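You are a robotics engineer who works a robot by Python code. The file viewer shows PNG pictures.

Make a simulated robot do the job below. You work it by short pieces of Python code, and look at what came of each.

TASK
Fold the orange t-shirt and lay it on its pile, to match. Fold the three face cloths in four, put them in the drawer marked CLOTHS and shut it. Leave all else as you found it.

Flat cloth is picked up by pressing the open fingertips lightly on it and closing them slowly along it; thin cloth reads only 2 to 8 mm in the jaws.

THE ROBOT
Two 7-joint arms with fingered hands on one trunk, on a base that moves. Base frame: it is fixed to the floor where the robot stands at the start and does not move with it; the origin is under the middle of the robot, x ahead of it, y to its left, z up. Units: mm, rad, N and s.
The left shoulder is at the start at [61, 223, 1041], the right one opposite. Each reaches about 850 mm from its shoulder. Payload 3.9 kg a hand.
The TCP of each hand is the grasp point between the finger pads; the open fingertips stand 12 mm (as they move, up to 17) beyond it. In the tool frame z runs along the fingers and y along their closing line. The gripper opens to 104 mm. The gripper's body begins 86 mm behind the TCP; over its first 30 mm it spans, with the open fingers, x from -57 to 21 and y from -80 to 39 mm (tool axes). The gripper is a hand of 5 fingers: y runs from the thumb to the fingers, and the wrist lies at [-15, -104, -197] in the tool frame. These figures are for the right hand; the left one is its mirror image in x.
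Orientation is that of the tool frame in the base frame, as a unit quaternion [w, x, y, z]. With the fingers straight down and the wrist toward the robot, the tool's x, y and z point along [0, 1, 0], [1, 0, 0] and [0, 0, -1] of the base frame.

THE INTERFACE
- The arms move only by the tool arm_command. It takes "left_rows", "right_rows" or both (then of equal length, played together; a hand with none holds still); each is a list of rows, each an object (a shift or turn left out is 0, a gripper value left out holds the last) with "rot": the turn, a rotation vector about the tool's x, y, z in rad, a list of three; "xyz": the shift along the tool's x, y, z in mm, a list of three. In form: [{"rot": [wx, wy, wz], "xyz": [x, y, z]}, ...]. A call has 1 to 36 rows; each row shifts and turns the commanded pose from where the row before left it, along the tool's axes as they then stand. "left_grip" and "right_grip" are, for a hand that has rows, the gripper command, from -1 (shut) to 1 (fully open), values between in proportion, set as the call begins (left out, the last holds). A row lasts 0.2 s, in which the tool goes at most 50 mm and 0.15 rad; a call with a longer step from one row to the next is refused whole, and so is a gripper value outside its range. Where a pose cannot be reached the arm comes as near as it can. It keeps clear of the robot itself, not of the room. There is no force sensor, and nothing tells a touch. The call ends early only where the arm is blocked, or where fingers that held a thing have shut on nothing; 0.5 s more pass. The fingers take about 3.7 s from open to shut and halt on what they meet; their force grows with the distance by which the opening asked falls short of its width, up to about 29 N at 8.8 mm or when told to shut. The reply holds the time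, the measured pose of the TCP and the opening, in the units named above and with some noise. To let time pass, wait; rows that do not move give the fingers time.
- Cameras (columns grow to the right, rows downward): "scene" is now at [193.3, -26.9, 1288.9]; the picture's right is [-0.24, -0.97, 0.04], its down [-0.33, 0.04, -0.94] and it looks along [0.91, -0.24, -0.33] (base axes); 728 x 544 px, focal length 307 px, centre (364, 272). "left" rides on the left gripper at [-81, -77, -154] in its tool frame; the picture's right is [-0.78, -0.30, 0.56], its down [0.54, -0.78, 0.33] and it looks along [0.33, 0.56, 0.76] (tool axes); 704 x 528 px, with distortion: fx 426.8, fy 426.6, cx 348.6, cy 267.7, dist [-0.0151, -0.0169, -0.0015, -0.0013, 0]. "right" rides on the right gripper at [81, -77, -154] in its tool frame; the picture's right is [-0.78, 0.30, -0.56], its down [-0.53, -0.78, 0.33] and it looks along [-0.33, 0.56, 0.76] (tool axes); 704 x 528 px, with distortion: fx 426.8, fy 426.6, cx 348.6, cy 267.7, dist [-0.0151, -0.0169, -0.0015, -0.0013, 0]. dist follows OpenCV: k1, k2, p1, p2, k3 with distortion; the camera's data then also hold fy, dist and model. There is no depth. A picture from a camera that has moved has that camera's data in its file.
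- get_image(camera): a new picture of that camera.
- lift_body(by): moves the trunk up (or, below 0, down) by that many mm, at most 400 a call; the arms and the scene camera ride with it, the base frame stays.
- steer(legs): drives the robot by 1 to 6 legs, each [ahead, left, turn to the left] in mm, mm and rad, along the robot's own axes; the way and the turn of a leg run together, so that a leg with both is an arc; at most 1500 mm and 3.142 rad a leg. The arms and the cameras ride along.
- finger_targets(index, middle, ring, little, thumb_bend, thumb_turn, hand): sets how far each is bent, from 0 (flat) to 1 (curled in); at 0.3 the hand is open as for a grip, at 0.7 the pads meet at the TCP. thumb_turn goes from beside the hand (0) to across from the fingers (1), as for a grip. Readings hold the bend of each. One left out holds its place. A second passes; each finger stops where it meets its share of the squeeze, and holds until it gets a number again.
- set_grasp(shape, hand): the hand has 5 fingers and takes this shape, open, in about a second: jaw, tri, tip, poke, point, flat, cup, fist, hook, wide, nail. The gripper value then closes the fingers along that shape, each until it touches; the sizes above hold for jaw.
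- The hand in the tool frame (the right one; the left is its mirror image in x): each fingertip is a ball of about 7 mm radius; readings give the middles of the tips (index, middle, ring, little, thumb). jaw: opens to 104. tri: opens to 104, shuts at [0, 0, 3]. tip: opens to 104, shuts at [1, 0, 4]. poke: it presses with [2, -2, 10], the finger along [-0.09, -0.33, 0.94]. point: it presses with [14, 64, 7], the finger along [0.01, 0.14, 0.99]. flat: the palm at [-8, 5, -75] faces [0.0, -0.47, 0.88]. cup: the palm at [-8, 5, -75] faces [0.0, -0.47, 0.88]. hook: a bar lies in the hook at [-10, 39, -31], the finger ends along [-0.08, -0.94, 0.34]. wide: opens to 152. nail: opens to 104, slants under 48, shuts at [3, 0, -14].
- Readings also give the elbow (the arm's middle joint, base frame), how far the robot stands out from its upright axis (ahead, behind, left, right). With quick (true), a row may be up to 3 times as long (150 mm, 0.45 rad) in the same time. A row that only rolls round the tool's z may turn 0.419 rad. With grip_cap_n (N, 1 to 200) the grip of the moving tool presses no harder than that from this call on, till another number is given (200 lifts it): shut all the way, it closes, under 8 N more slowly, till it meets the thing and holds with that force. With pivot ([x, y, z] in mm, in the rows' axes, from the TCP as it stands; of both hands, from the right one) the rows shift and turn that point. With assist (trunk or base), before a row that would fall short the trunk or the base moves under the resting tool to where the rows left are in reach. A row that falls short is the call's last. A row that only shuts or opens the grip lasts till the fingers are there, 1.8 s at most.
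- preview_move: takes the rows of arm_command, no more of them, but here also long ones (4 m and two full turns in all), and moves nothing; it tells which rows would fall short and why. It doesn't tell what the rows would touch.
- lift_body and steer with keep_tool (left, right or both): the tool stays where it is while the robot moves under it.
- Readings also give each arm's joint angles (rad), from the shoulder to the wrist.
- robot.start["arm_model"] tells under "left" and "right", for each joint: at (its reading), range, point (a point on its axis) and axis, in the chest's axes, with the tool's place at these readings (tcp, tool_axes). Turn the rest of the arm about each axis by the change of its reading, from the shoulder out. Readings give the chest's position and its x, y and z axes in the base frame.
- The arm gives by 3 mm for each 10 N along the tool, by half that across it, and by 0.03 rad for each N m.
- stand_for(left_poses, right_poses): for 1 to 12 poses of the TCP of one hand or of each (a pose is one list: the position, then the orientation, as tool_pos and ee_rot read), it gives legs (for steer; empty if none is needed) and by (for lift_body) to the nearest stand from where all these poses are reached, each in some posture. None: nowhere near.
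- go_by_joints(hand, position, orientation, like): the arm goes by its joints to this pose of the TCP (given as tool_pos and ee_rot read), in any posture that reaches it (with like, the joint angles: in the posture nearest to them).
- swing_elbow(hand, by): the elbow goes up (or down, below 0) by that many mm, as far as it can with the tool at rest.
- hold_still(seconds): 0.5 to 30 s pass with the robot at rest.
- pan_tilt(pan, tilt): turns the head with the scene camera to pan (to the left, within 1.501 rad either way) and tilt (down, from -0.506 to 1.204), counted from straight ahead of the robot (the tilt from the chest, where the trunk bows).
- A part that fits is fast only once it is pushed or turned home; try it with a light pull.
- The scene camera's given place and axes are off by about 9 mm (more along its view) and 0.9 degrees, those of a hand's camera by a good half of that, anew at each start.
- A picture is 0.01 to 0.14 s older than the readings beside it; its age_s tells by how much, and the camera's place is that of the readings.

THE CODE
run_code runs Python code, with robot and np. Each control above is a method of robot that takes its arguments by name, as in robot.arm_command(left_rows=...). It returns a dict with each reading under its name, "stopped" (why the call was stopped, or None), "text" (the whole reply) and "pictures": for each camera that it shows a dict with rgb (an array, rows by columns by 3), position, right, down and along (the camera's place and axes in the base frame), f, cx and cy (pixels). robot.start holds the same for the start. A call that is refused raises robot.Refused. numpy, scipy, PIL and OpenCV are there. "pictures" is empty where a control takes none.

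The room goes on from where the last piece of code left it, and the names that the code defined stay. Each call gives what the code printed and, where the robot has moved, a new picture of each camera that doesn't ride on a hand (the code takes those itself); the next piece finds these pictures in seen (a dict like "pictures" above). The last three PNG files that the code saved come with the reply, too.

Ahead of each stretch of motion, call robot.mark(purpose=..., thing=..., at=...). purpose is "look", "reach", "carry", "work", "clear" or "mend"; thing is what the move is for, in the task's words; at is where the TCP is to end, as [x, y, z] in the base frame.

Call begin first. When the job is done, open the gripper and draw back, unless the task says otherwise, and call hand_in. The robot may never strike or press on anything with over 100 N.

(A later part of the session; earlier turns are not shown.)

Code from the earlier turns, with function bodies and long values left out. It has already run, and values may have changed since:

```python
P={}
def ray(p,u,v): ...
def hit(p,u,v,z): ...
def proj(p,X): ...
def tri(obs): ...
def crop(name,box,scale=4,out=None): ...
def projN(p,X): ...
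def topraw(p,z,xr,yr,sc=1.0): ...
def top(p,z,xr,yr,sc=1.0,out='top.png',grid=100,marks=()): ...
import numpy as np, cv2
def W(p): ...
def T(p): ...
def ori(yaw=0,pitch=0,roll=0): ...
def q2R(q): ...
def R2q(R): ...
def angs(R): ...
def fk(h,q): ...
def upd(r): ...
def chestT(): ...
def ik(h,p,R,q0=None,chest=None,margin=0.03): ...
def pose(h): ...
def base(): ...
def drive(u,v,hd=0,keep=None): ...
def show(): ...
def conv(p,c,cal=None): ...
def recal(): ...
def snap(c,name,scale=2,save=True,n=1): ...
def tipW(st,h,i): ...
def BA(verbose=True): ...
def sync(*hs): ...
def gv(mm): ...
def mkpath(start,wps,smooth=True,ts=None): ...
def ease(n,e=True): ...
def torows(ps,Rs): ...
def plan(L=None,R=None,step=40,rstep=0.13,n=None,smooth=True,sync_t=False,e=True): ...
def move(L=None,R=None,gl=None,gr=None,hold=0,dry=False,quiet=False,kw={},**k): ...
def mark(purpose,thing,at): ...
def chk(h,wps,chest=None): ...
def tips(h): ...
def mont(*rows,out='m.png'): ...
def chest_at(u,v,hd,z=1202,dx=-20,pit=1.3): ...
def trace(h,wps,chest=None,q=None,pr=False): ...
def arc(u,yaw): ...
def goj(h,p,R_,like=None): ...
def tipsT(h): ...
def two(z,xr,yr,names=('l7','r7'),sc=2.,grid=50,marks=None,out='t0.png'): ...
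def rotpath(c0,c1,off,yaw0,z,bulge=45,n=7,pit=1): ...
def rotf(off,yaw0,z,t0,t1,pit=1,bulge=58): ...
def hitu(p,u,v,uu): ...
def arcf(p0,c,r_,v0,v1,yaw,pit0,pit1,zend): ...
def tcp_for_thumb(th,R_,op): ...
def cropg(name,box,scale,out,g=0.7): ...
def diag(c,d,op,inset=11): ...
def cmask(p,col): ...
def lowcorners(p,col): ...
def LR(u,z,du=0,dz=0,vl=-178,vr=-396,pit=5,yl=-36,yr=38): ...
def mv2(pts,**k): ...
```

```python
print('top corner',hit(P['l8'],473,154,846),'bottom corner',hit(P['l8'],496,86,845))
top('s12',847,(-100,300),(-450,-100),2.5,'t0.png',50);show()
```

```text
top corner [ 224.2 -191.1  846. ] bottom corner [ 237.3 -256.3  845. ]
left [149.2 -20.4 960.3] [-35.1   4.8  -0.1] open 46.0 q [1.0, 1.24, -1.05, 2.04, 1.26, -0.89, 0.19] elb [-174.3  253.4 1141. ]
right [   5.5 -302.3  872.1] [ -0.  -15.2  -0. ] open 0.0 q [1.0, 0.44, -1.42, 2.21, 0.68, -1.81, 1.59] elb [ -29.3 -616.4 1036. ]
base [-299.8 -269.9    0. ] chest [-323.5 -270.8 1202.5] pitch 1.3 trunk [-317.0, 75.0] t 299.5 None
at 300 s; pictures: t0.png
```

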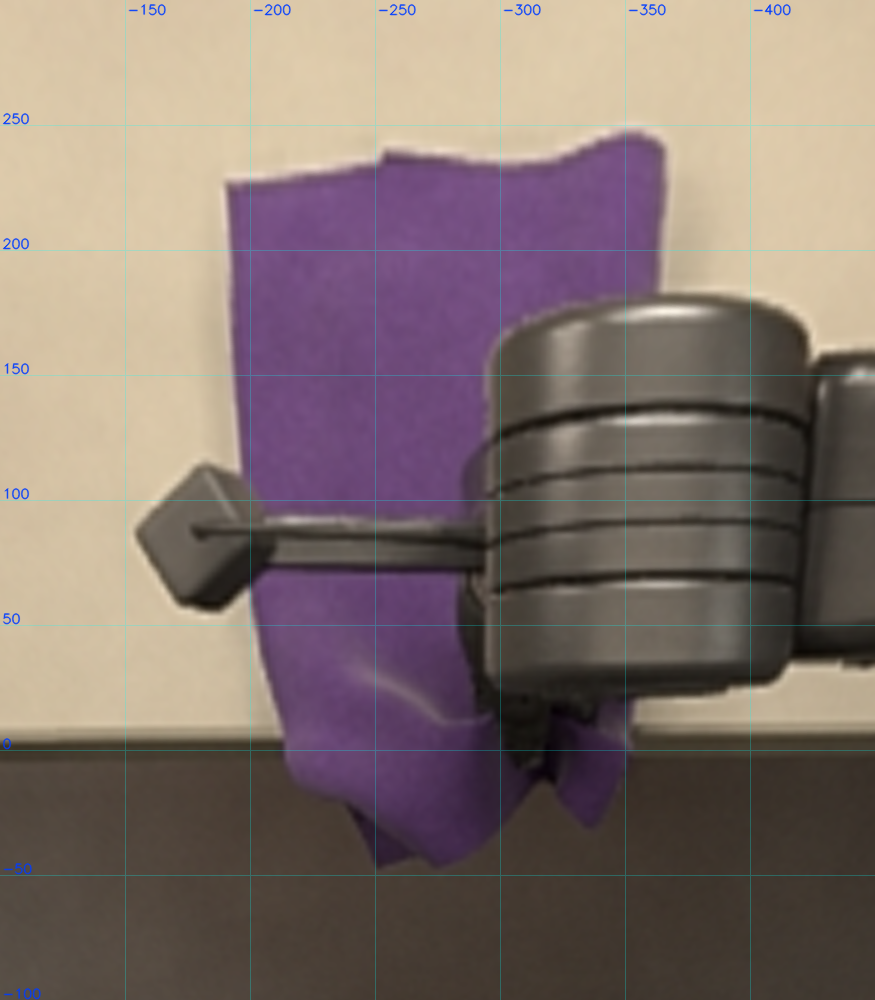

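```python
show()
import inspect
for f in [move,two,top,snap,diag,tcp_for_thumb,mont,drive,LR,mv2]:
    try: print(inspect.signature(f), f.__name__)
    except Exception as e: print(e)
snap('scene','s9');snap('left','l9');snap('right','r9')
```

```text
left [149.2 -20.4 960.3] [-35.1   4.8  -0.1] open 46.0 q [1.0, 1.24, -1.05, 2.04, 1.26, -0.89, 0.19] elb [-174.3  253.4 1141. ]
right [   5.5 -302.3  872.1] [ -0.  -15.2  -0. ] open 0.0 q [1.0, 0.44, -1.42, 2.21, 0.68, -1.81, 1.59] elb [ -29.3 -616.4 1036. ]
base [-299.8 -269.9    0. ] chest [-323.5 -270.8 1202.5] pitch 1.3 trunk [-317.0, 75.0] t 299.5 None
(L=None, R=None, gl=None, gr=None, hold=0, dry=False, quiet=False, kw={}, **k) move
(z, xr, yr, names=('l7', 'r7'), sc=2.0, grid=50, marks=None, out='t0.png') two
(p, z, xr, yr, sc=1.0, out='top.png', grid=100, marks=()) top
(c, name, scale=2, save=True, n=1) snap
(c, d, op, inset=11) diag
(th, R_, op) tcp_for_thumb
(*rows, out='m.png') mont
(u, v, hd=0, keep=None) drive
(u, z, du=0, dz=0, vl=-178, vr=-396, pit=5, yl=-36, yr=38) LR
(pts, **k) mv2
at 300 s; pictures: s9.png, l9.png, r9.png
```

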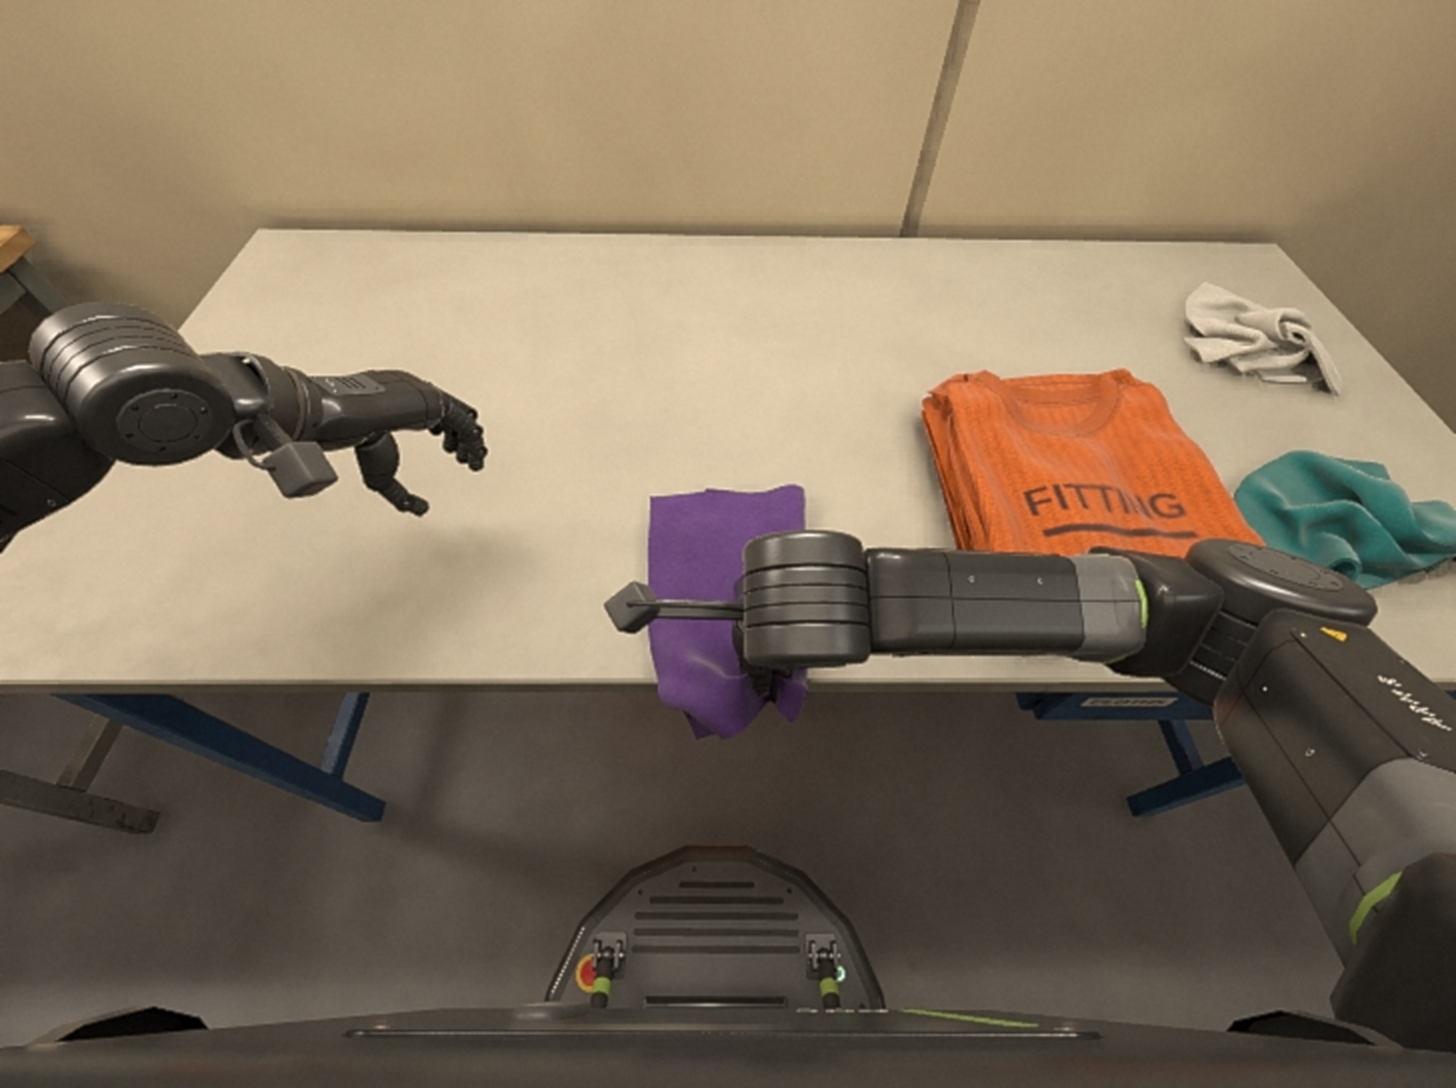

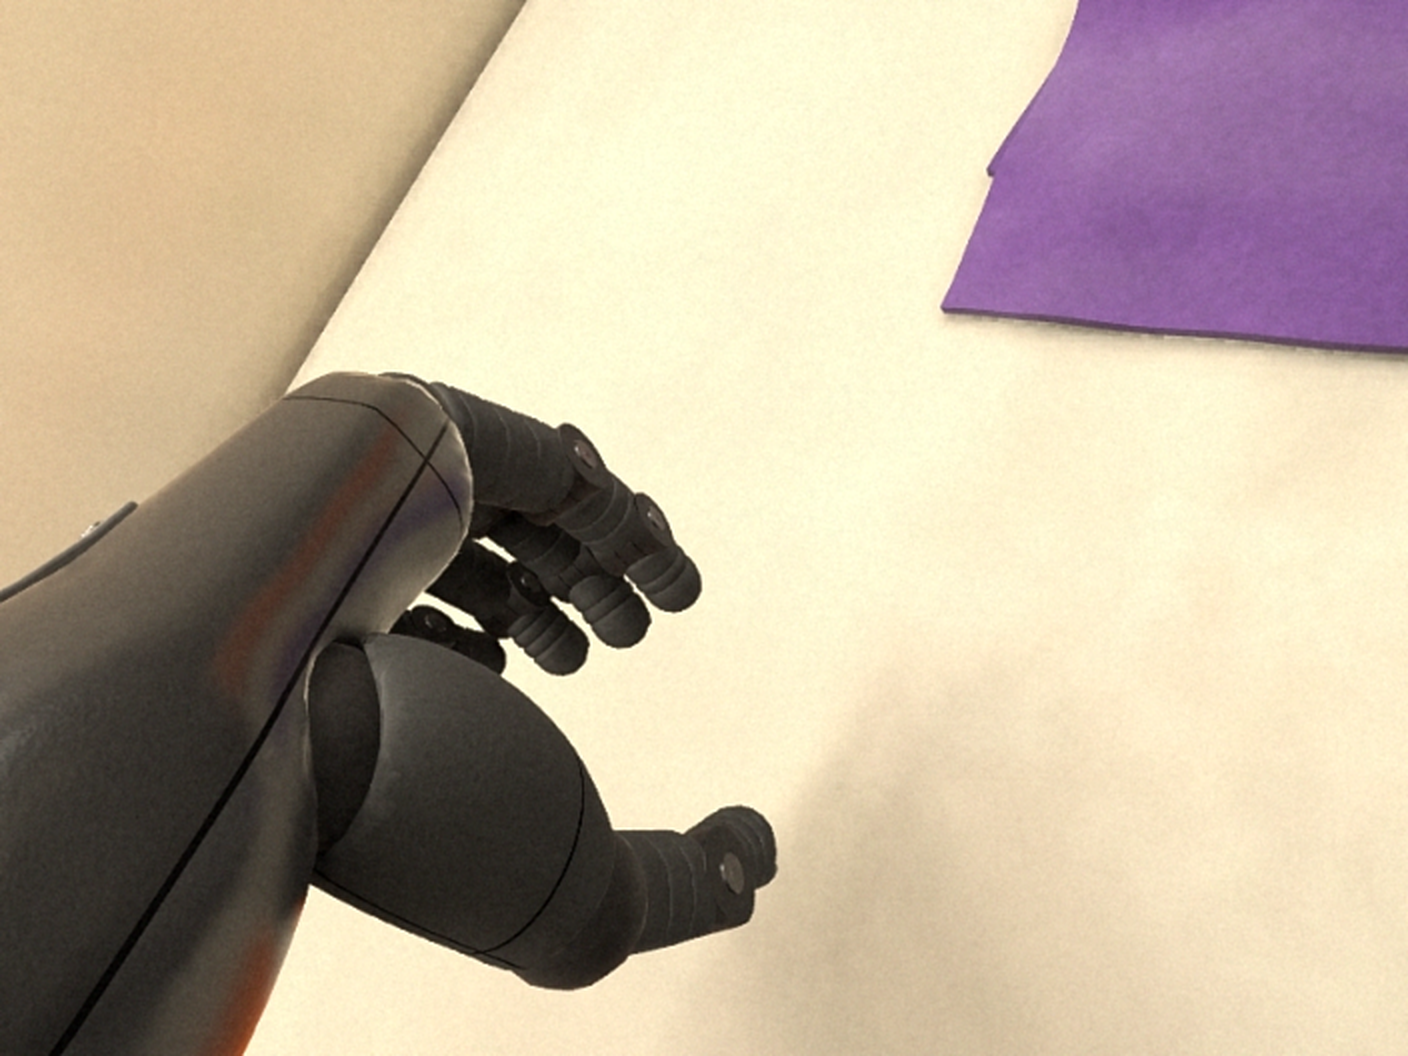

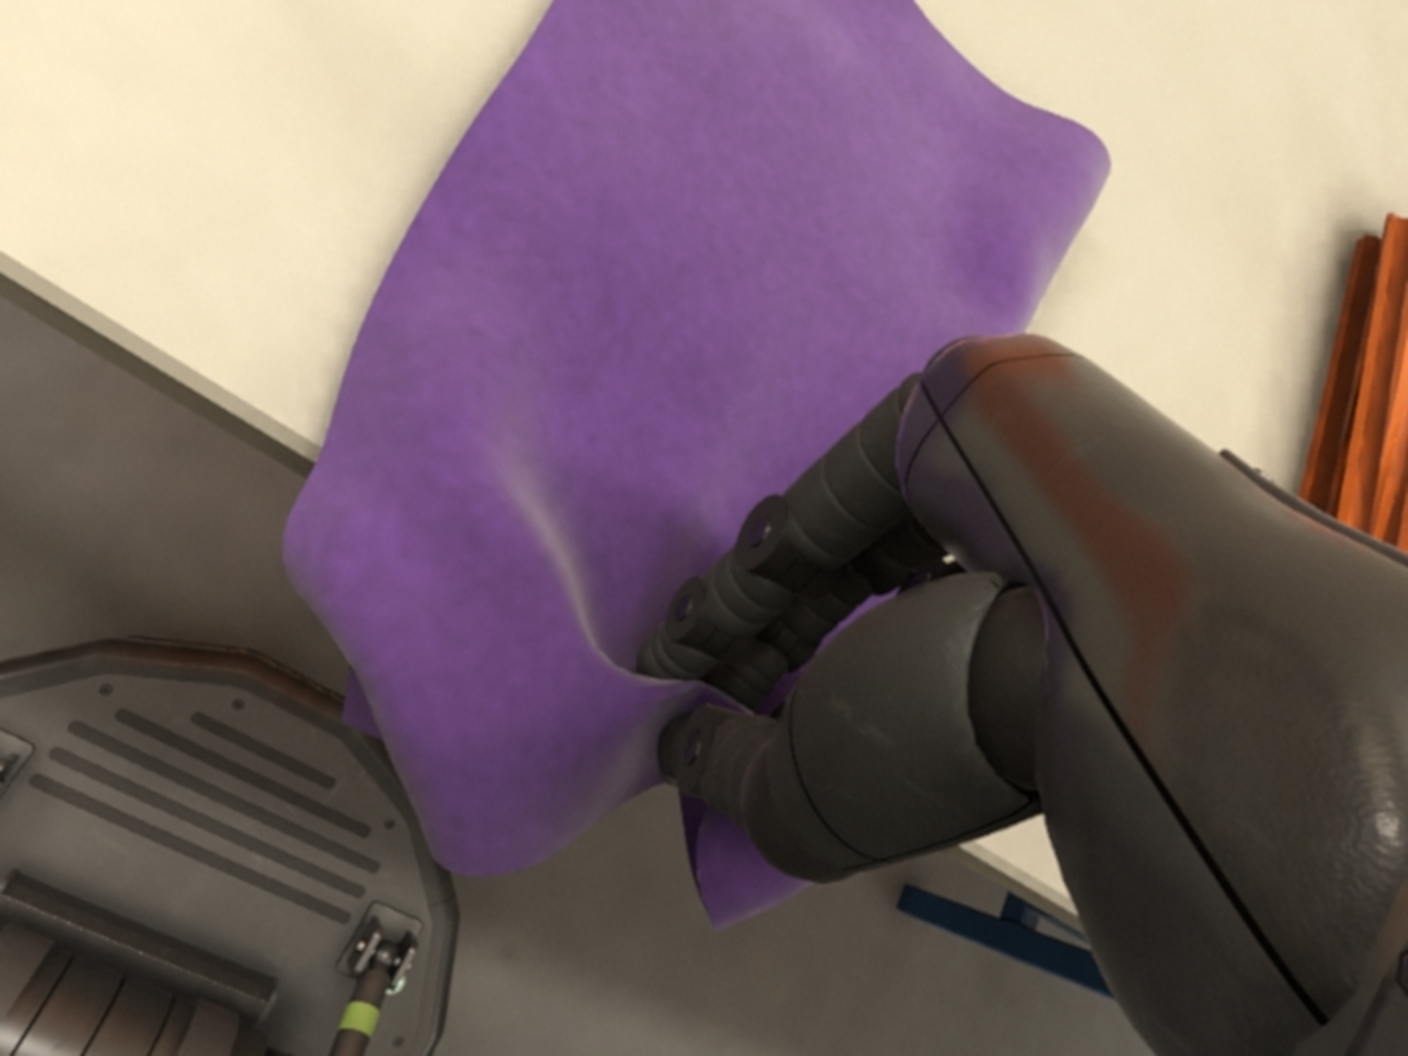

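```python
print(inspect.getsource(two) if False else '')
top(P['s9'],846,(-100,300),(-450,-100),sc=2.5,out='t1.png',grid=50)
two(846,(-100,300),(-450,-100),names=('l9','r9'),sc=2.0)
```

```text
at 300 s; pictures: t1.png, t0.png
```

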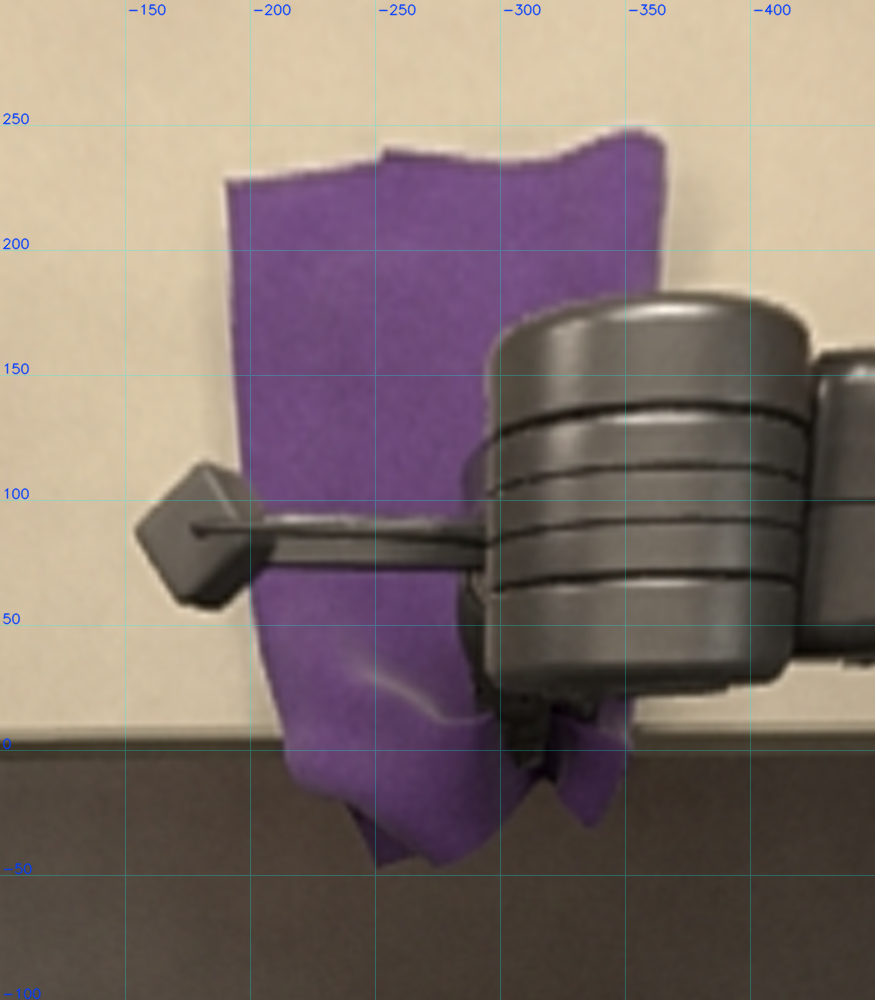

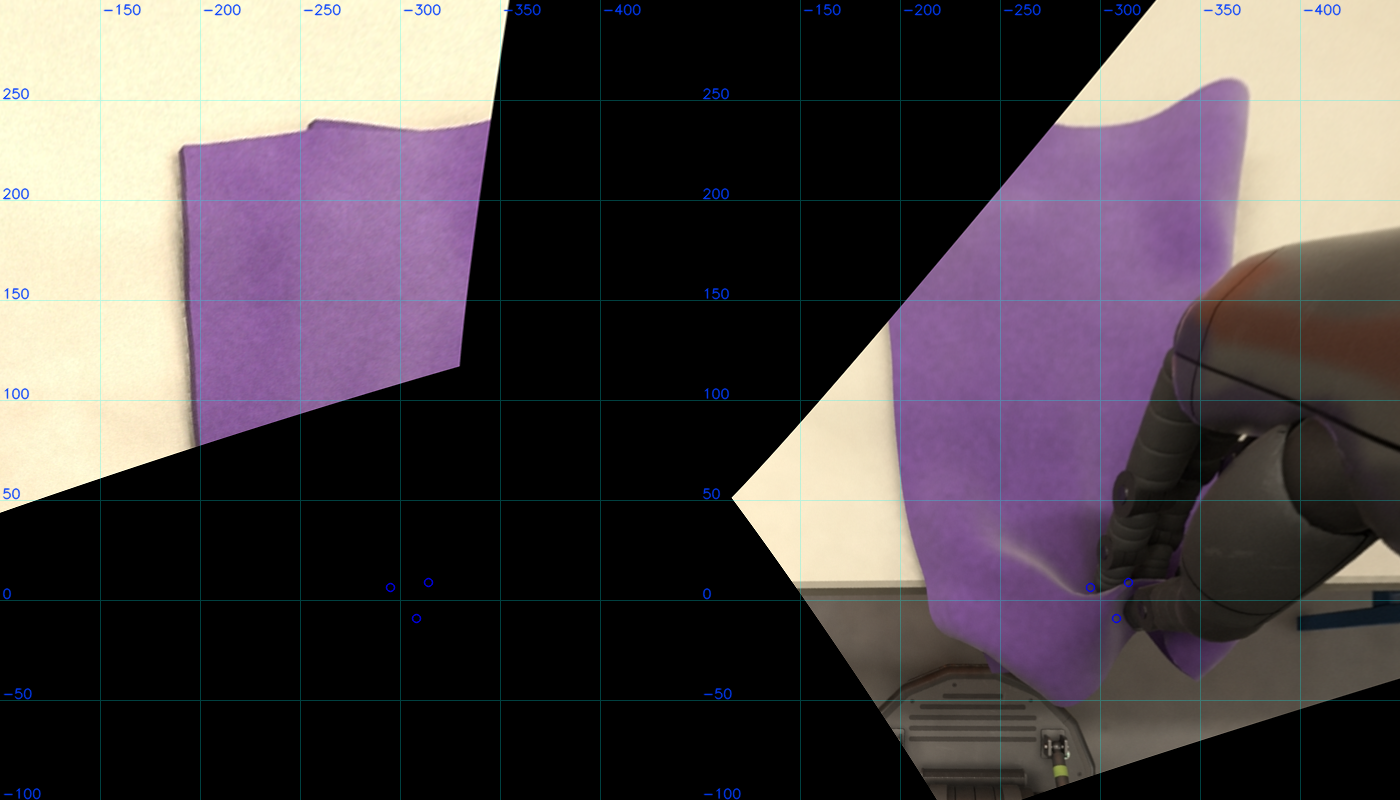

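```python
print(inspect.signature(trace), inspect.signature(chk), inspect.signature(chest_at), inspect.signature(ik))
Rp=ori(-92,2)
print(tcp_for_thumb(np.array([204,-199,851.]),Rp,40))
wps=[((185,-150,925),ori(-70,3)),((204,-226,880),Rp),((204,-226,851),Rp),((205,-260,900),ori(-95,0)),((205,-390,945),ori(-100,5)),((210,-330,915),ori(-100,-20)),((212,-283,870),ori(-100,-30))]
r=move(L=wps,dry=True)
print(r if not isinstance(r,dict) else r.get('text'))
```

```text
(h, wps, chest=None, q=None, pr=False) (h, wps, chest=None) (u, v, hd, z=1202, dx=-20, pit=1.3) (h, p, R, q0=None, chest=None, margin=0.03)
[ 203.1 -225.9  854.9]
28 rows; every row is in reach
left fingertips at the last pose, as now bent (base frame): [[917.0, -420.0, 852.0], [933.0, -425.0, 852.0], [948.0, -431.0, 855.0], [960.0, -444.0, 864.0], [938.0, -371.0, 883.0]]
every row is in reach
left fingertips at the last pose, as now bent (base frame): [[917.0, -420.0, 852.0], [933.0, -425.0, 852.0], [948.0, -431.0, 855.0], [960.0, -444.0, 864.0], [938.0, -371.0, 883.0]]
at 300 s; pictures: scene
```

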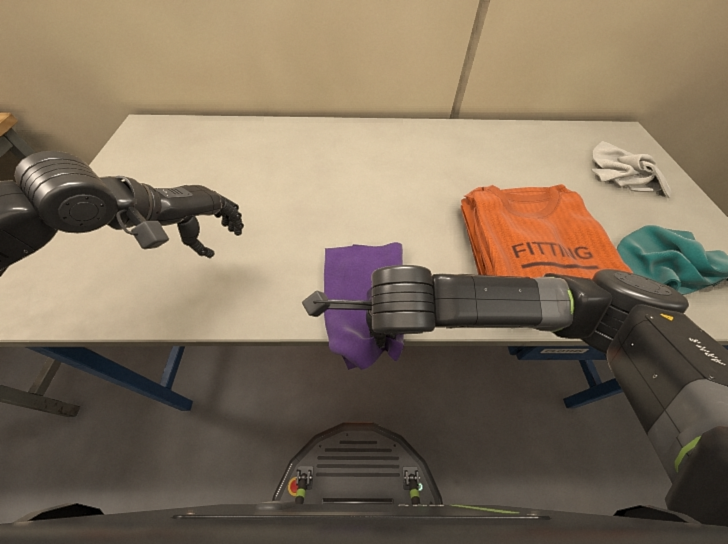

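```python
mark('reach','purple face cloth: top corner',(204,-225,851))
move(L=[((185,-150,925),ori(-70,3)),((204,-225,872),Rp)],gl=40)
snap('left','l7',save=False);snap('right','r7',save=False)
two(846,(100,300),(-400,-150),sc=2.5)
mont(('l7','r7'))
print(tipsT('left'))
```

```text
left 9 rows [ 203.8 -225.7  872.2] [-91.8   2.1   0. ] err [-0.2 -0.7  0.2] open 41.2
[[ 196.6 -253.3  869.1]
 [ 213.7 -254.3  868.7]
 [ 230.  -254.3  872.8]
 [ 244.5 -256.3  885.9]
 [ 204.2 -197.6  867.7]]
at 302 s; pictures: scene, t0.png, m.png
```

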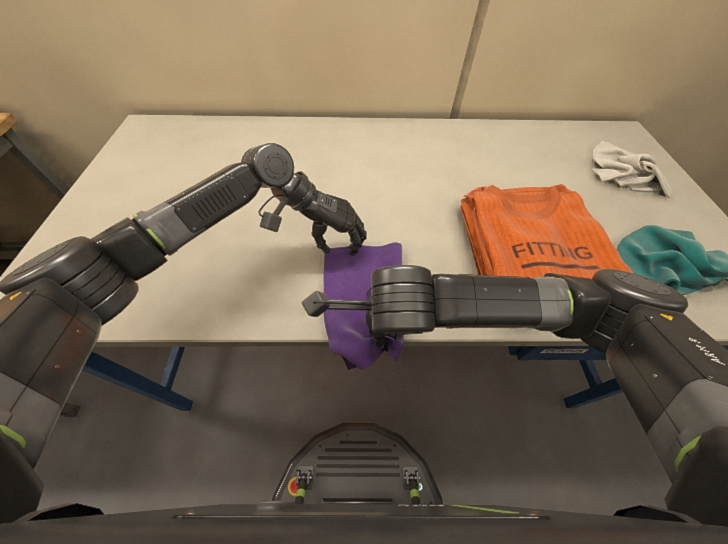

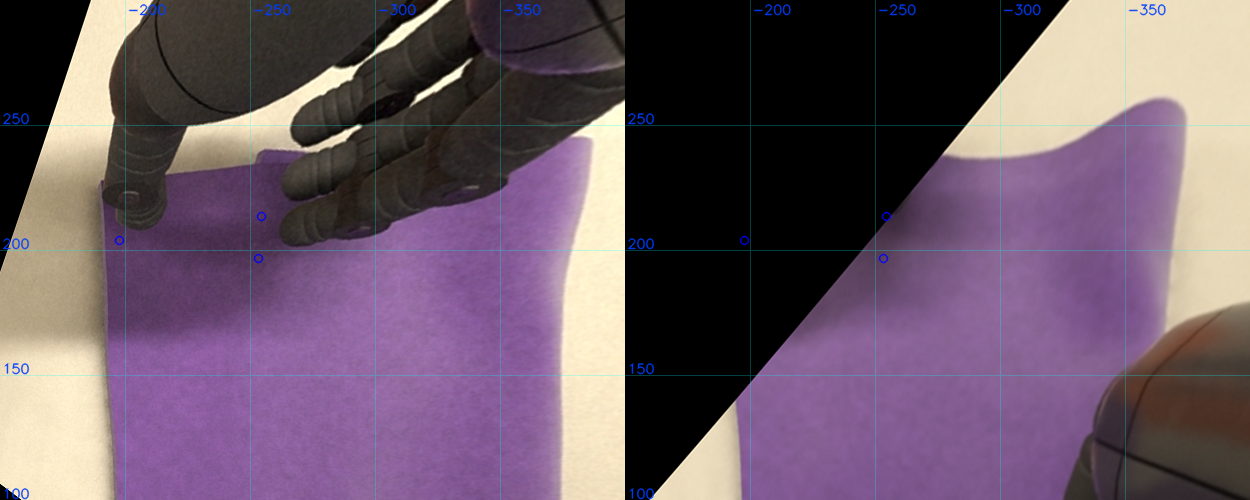

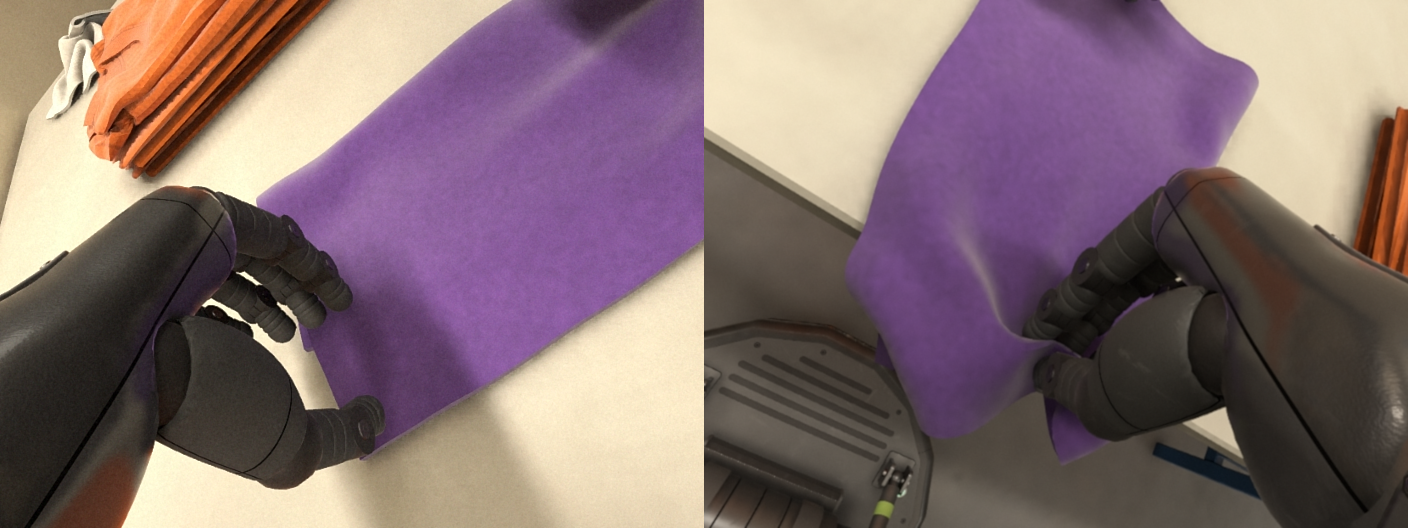

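```python
move(L=[((205,-226.5,851.3),Rp)],step=15)
move(L=[((205,-231,851.3),Rp)],gl=0,n=7,e=False,hold=3)
mark('mend','purple face cloth: top layer',(212,-283,870))
move(L=[((205,-245,885),ori(-93,0))],step=20)
snap('left','l7',save=False);snap('right','r7',save=False)
mont(('l7','r7'))
```

```text
left 2 rows [ 204.7 -228.1  855.7] [-91.8   2.4   0.1] err [-0.3 -1.6  4.4] open 41.2
left 10 rows [ 205.2 -231.3  856. ] [-91.7   2.3   0.2] err [ 0.2 -0.3  4.7] open 4.2
left 2 rows [ 204.4 -245.8  884.8] [-93.1   0.1   0. ] err [-0.6 -0.8 -0.2] open 2.9
at 308 s; pictures: scene, m.png
```

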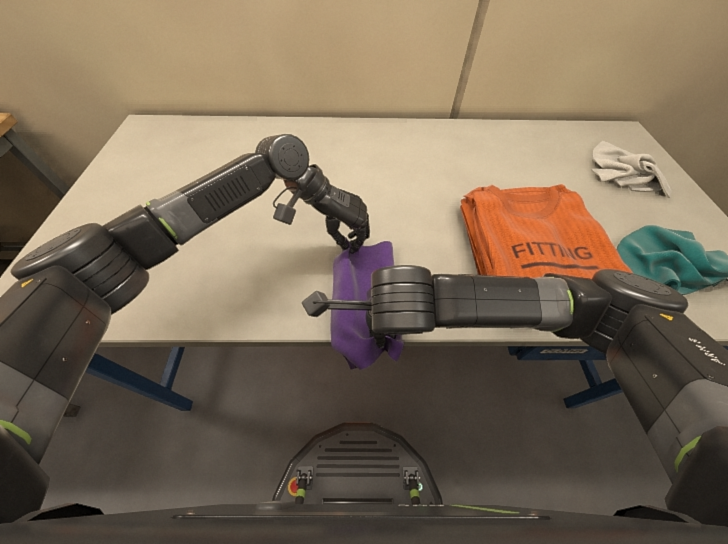

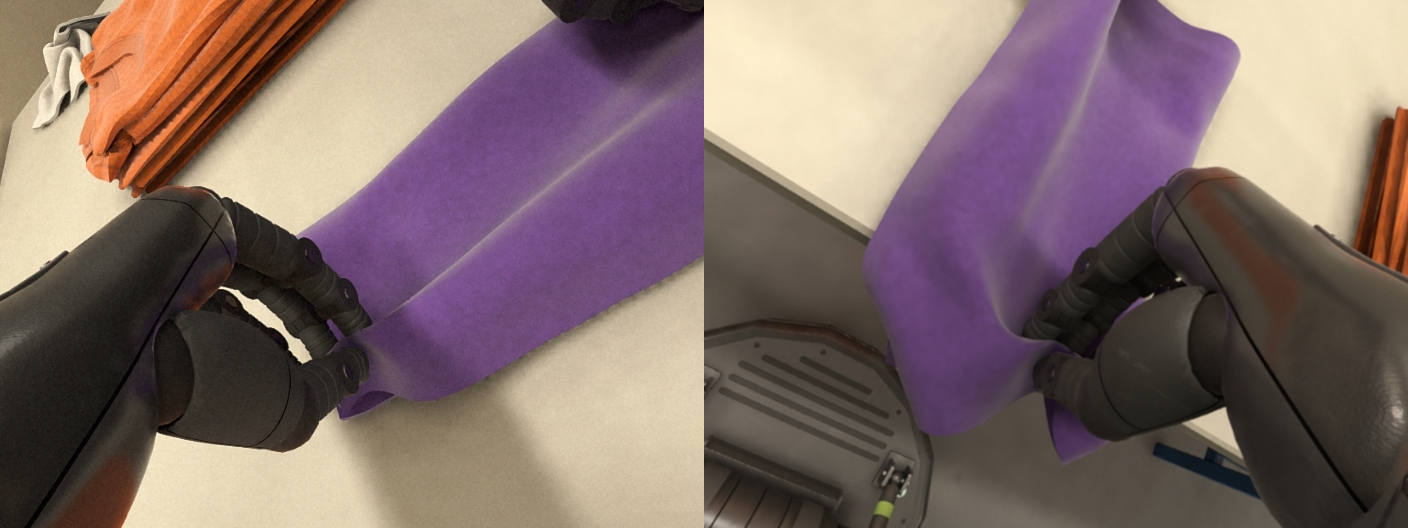

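```python
move(L=[((202,-290,930),ori(-96,0)),((198,-375,948),ori(-100,0))],step=25)
snap('left','l7',save=False);snap('right','r7',save=False);snap('scene','s7',save=False)
mont(('l7','r7'))
top(P['s7'],846,(-100,300),(-450,-100),sc=2.0,out='t1.png',grid=50)
```

```text
left 8 rows [ 196.4 -376.8  946.7] [-100.2   -0.5   -0.2] err [-1.6 -1.8 -1.3] open 0.0
at 310 s; pictures: scene, m.png, t1.png
```

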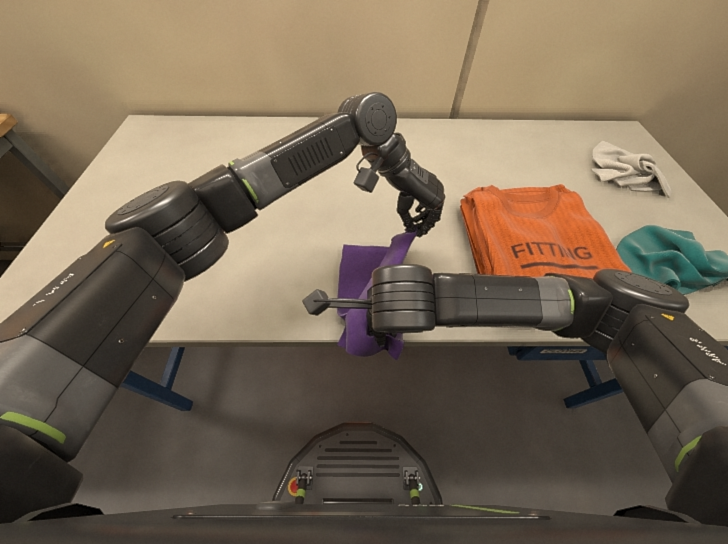

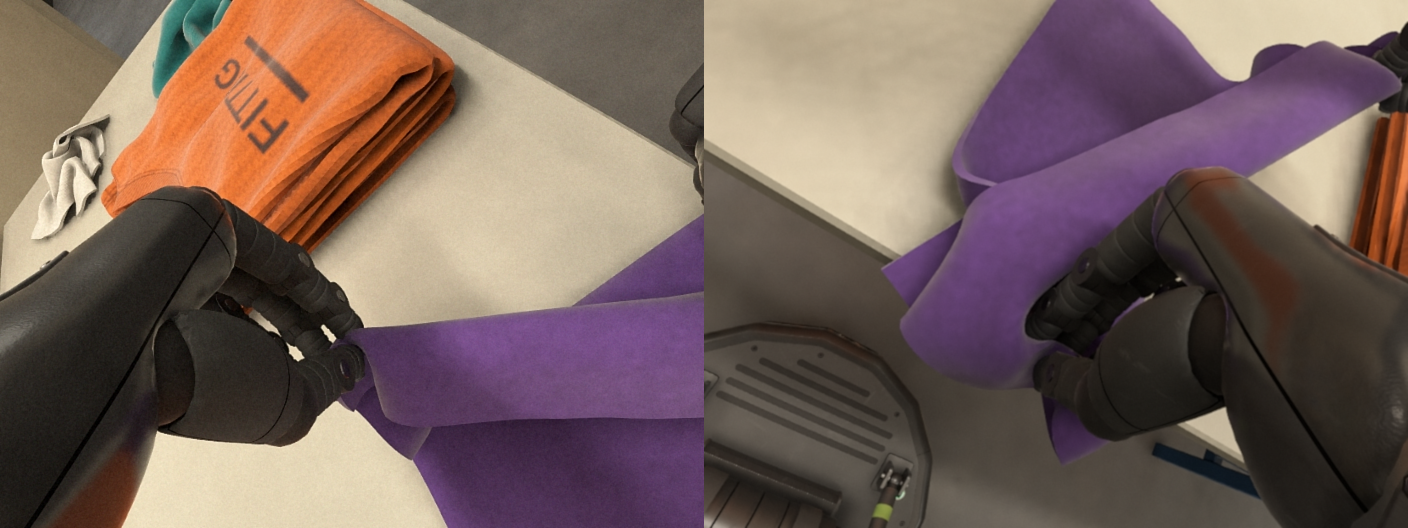

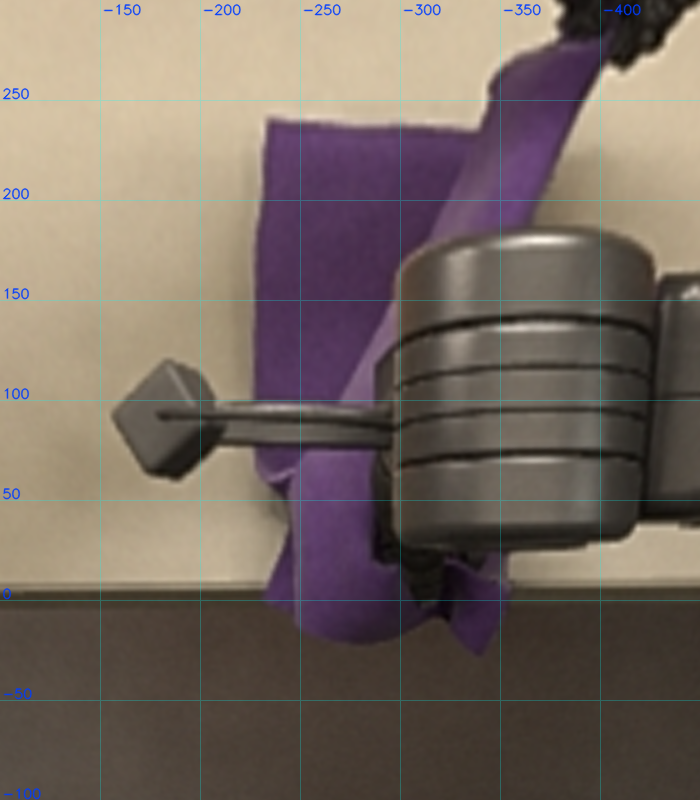

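```python
snap('right','r7',save=False,n=3);snap('scene','s7',save=False,n=3)
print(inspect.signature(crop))
crop('r7',(140,0,560,420),3,'c1.png')
crop('s7',(310,220,440,380),7,'c2.png')
```

```text
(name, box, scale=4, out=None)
at 310 s; pictures: c1.png, c2.png
```

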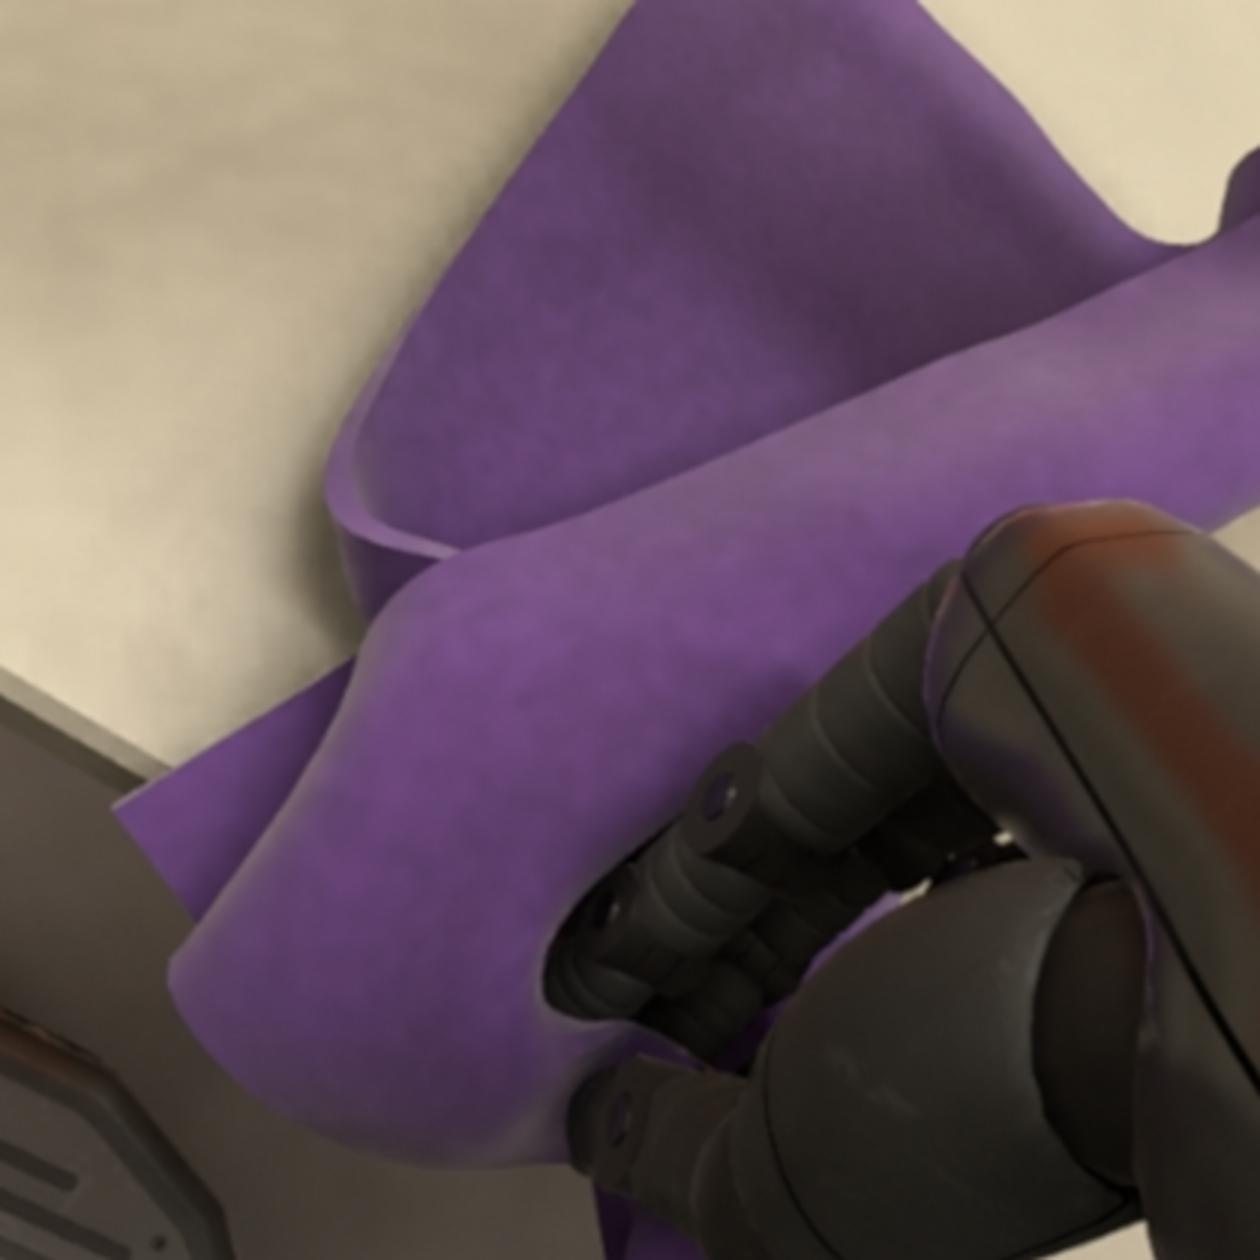

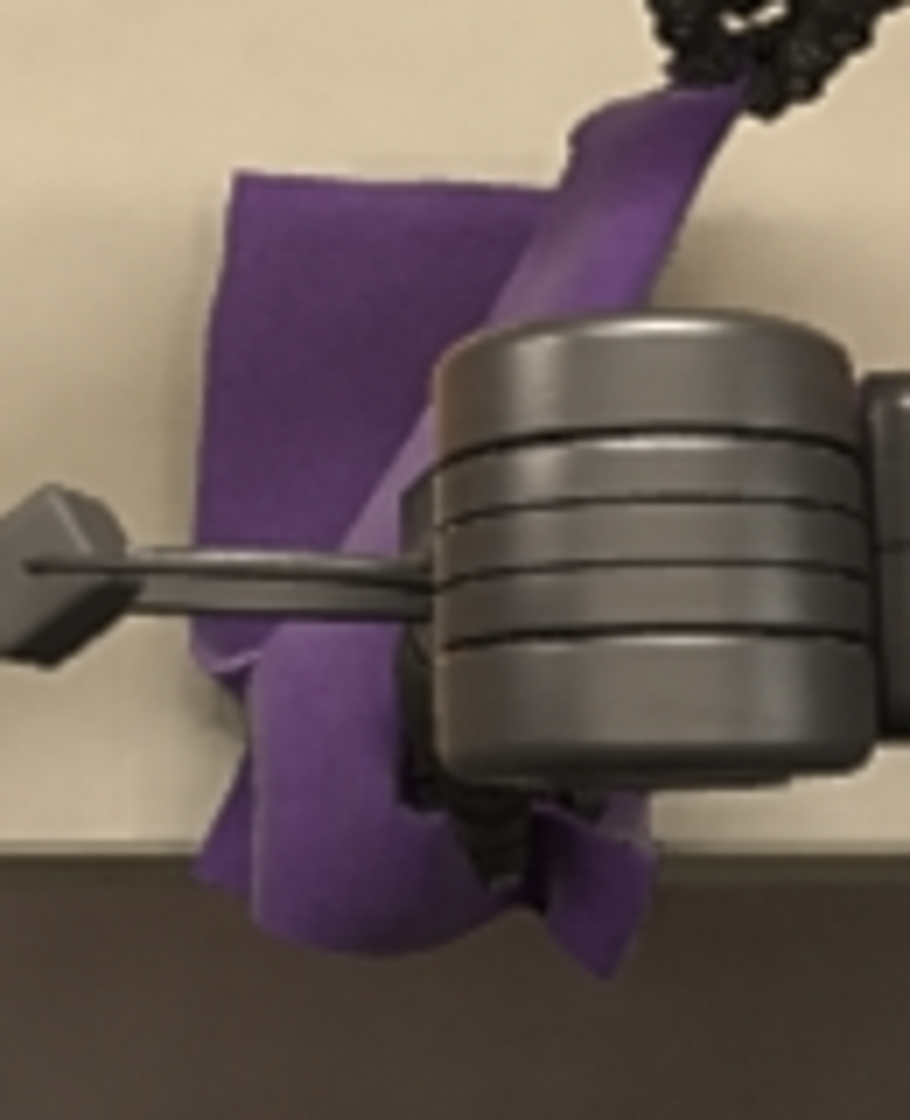

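```python
move(L=[((205,-335,938),ori(-98,-12)),((213,-280,900),ori(-94,-30)),((215,-258,884),ori(-92,-35))],step=22)
snap('left','l7',save=False);snap('right','r7',save=False);snap('scene','s7',save=False)
mont(('l7','r7'))
top(P['s7'],846,(-100,300),(-450,-100),sc=2.0,out='t1.png',grid=50)
```

```text
left 9 rows [ 214.7 -259.4  884.3] [-92.1 -35.    0. ] err [-0.3 -1.4  0.3] open 0.0
at 312 s; pictures: scene, m.png, t1.png
```

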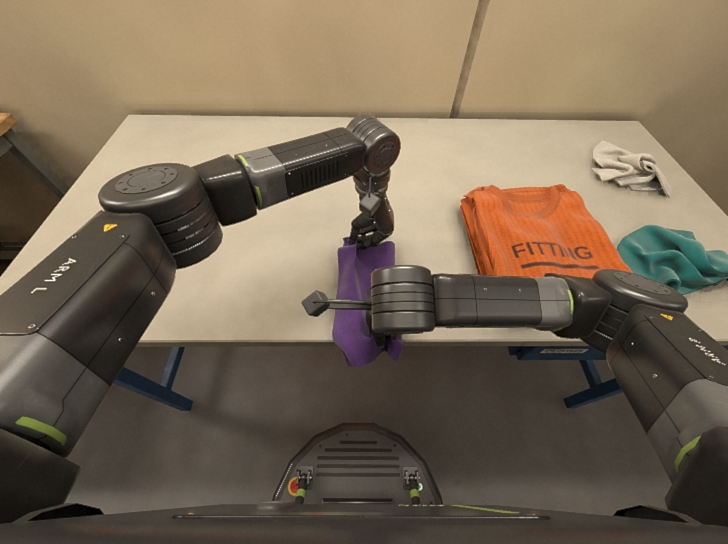

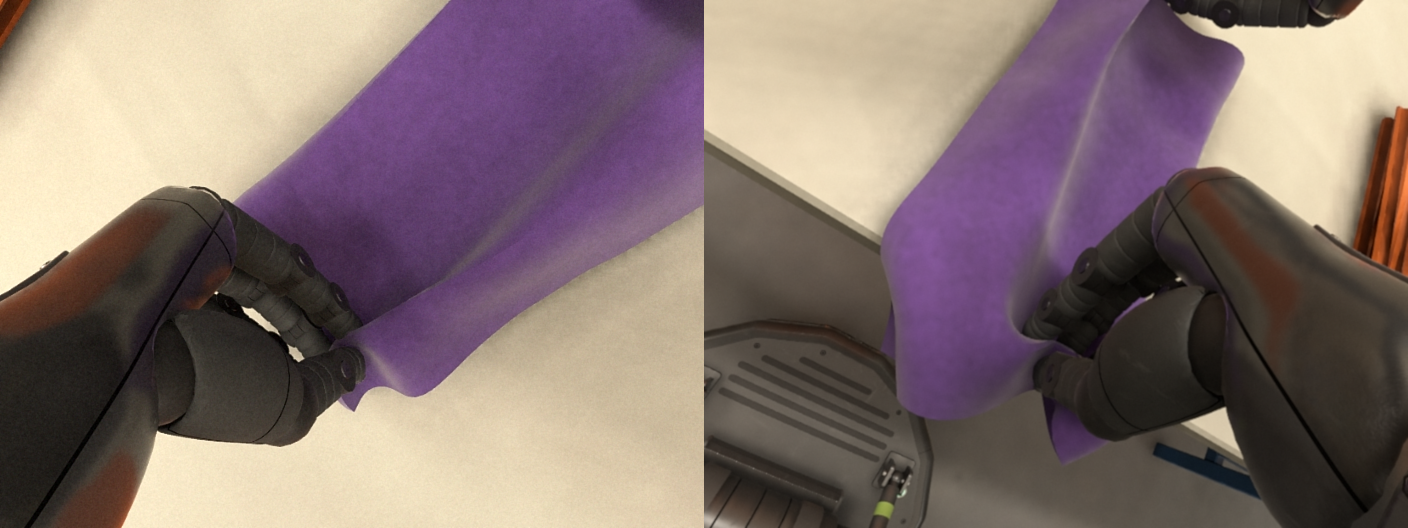

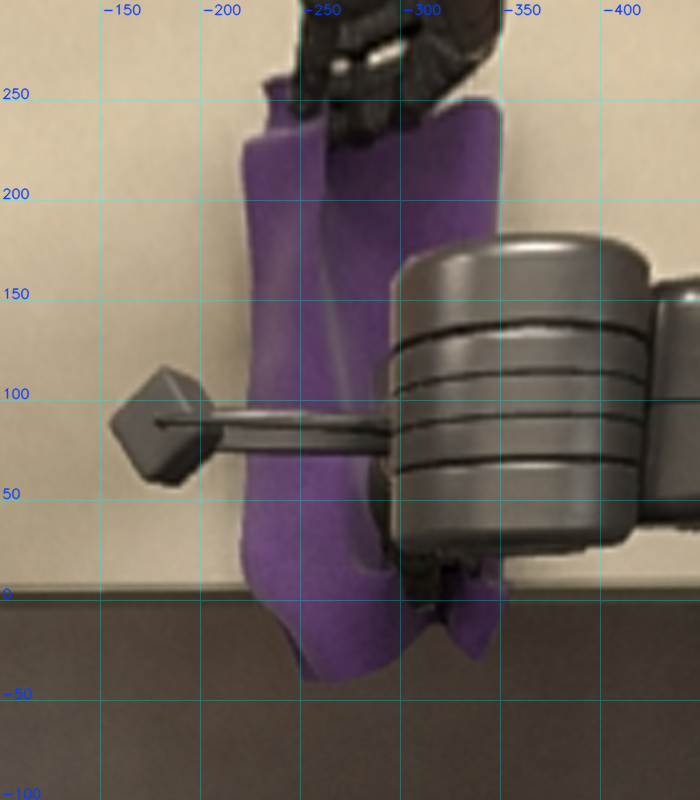

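```python
move(L=[((214,-270,872),ori(-92,-25)),((214,-277,866),ori(-92,-10))],step=10)
snap('left','l8',save=False);snap('right','r8',save=False)
move(L=[((214,-279,868),ori(-92,-2))],gl=40,n=4,e=False,hold=1)
move(L=[((205,-290,905),ori(-92,0))],gl=80,step=15)
snap('left','l7',save=False);snap('right','r7',save=False);snap('scene','s7',save=False)
mont(('l8','r8'),('l7','r7'))
two(849,(-80,300),(-420,-150),sc=2.5)
```

```text
left 5 rows [ 213.2 -277.8  866.2] [-91.8 -10.    0.2] err [-0.8 -0.8  0.2] open 0.0
left 5 rows [ 213.  -279.2  867.7] [-92.   -2.1   0.1] err [-1.  -0.2 -0.3] open 40.6
left 3 rows [ 204.2 -289.8  904.3] [-92.   -0.1  -0. ] err [-0.8  0.2 -0.7] open 80.4
at 317 s; pictures: scene, m.png, t0.png
```

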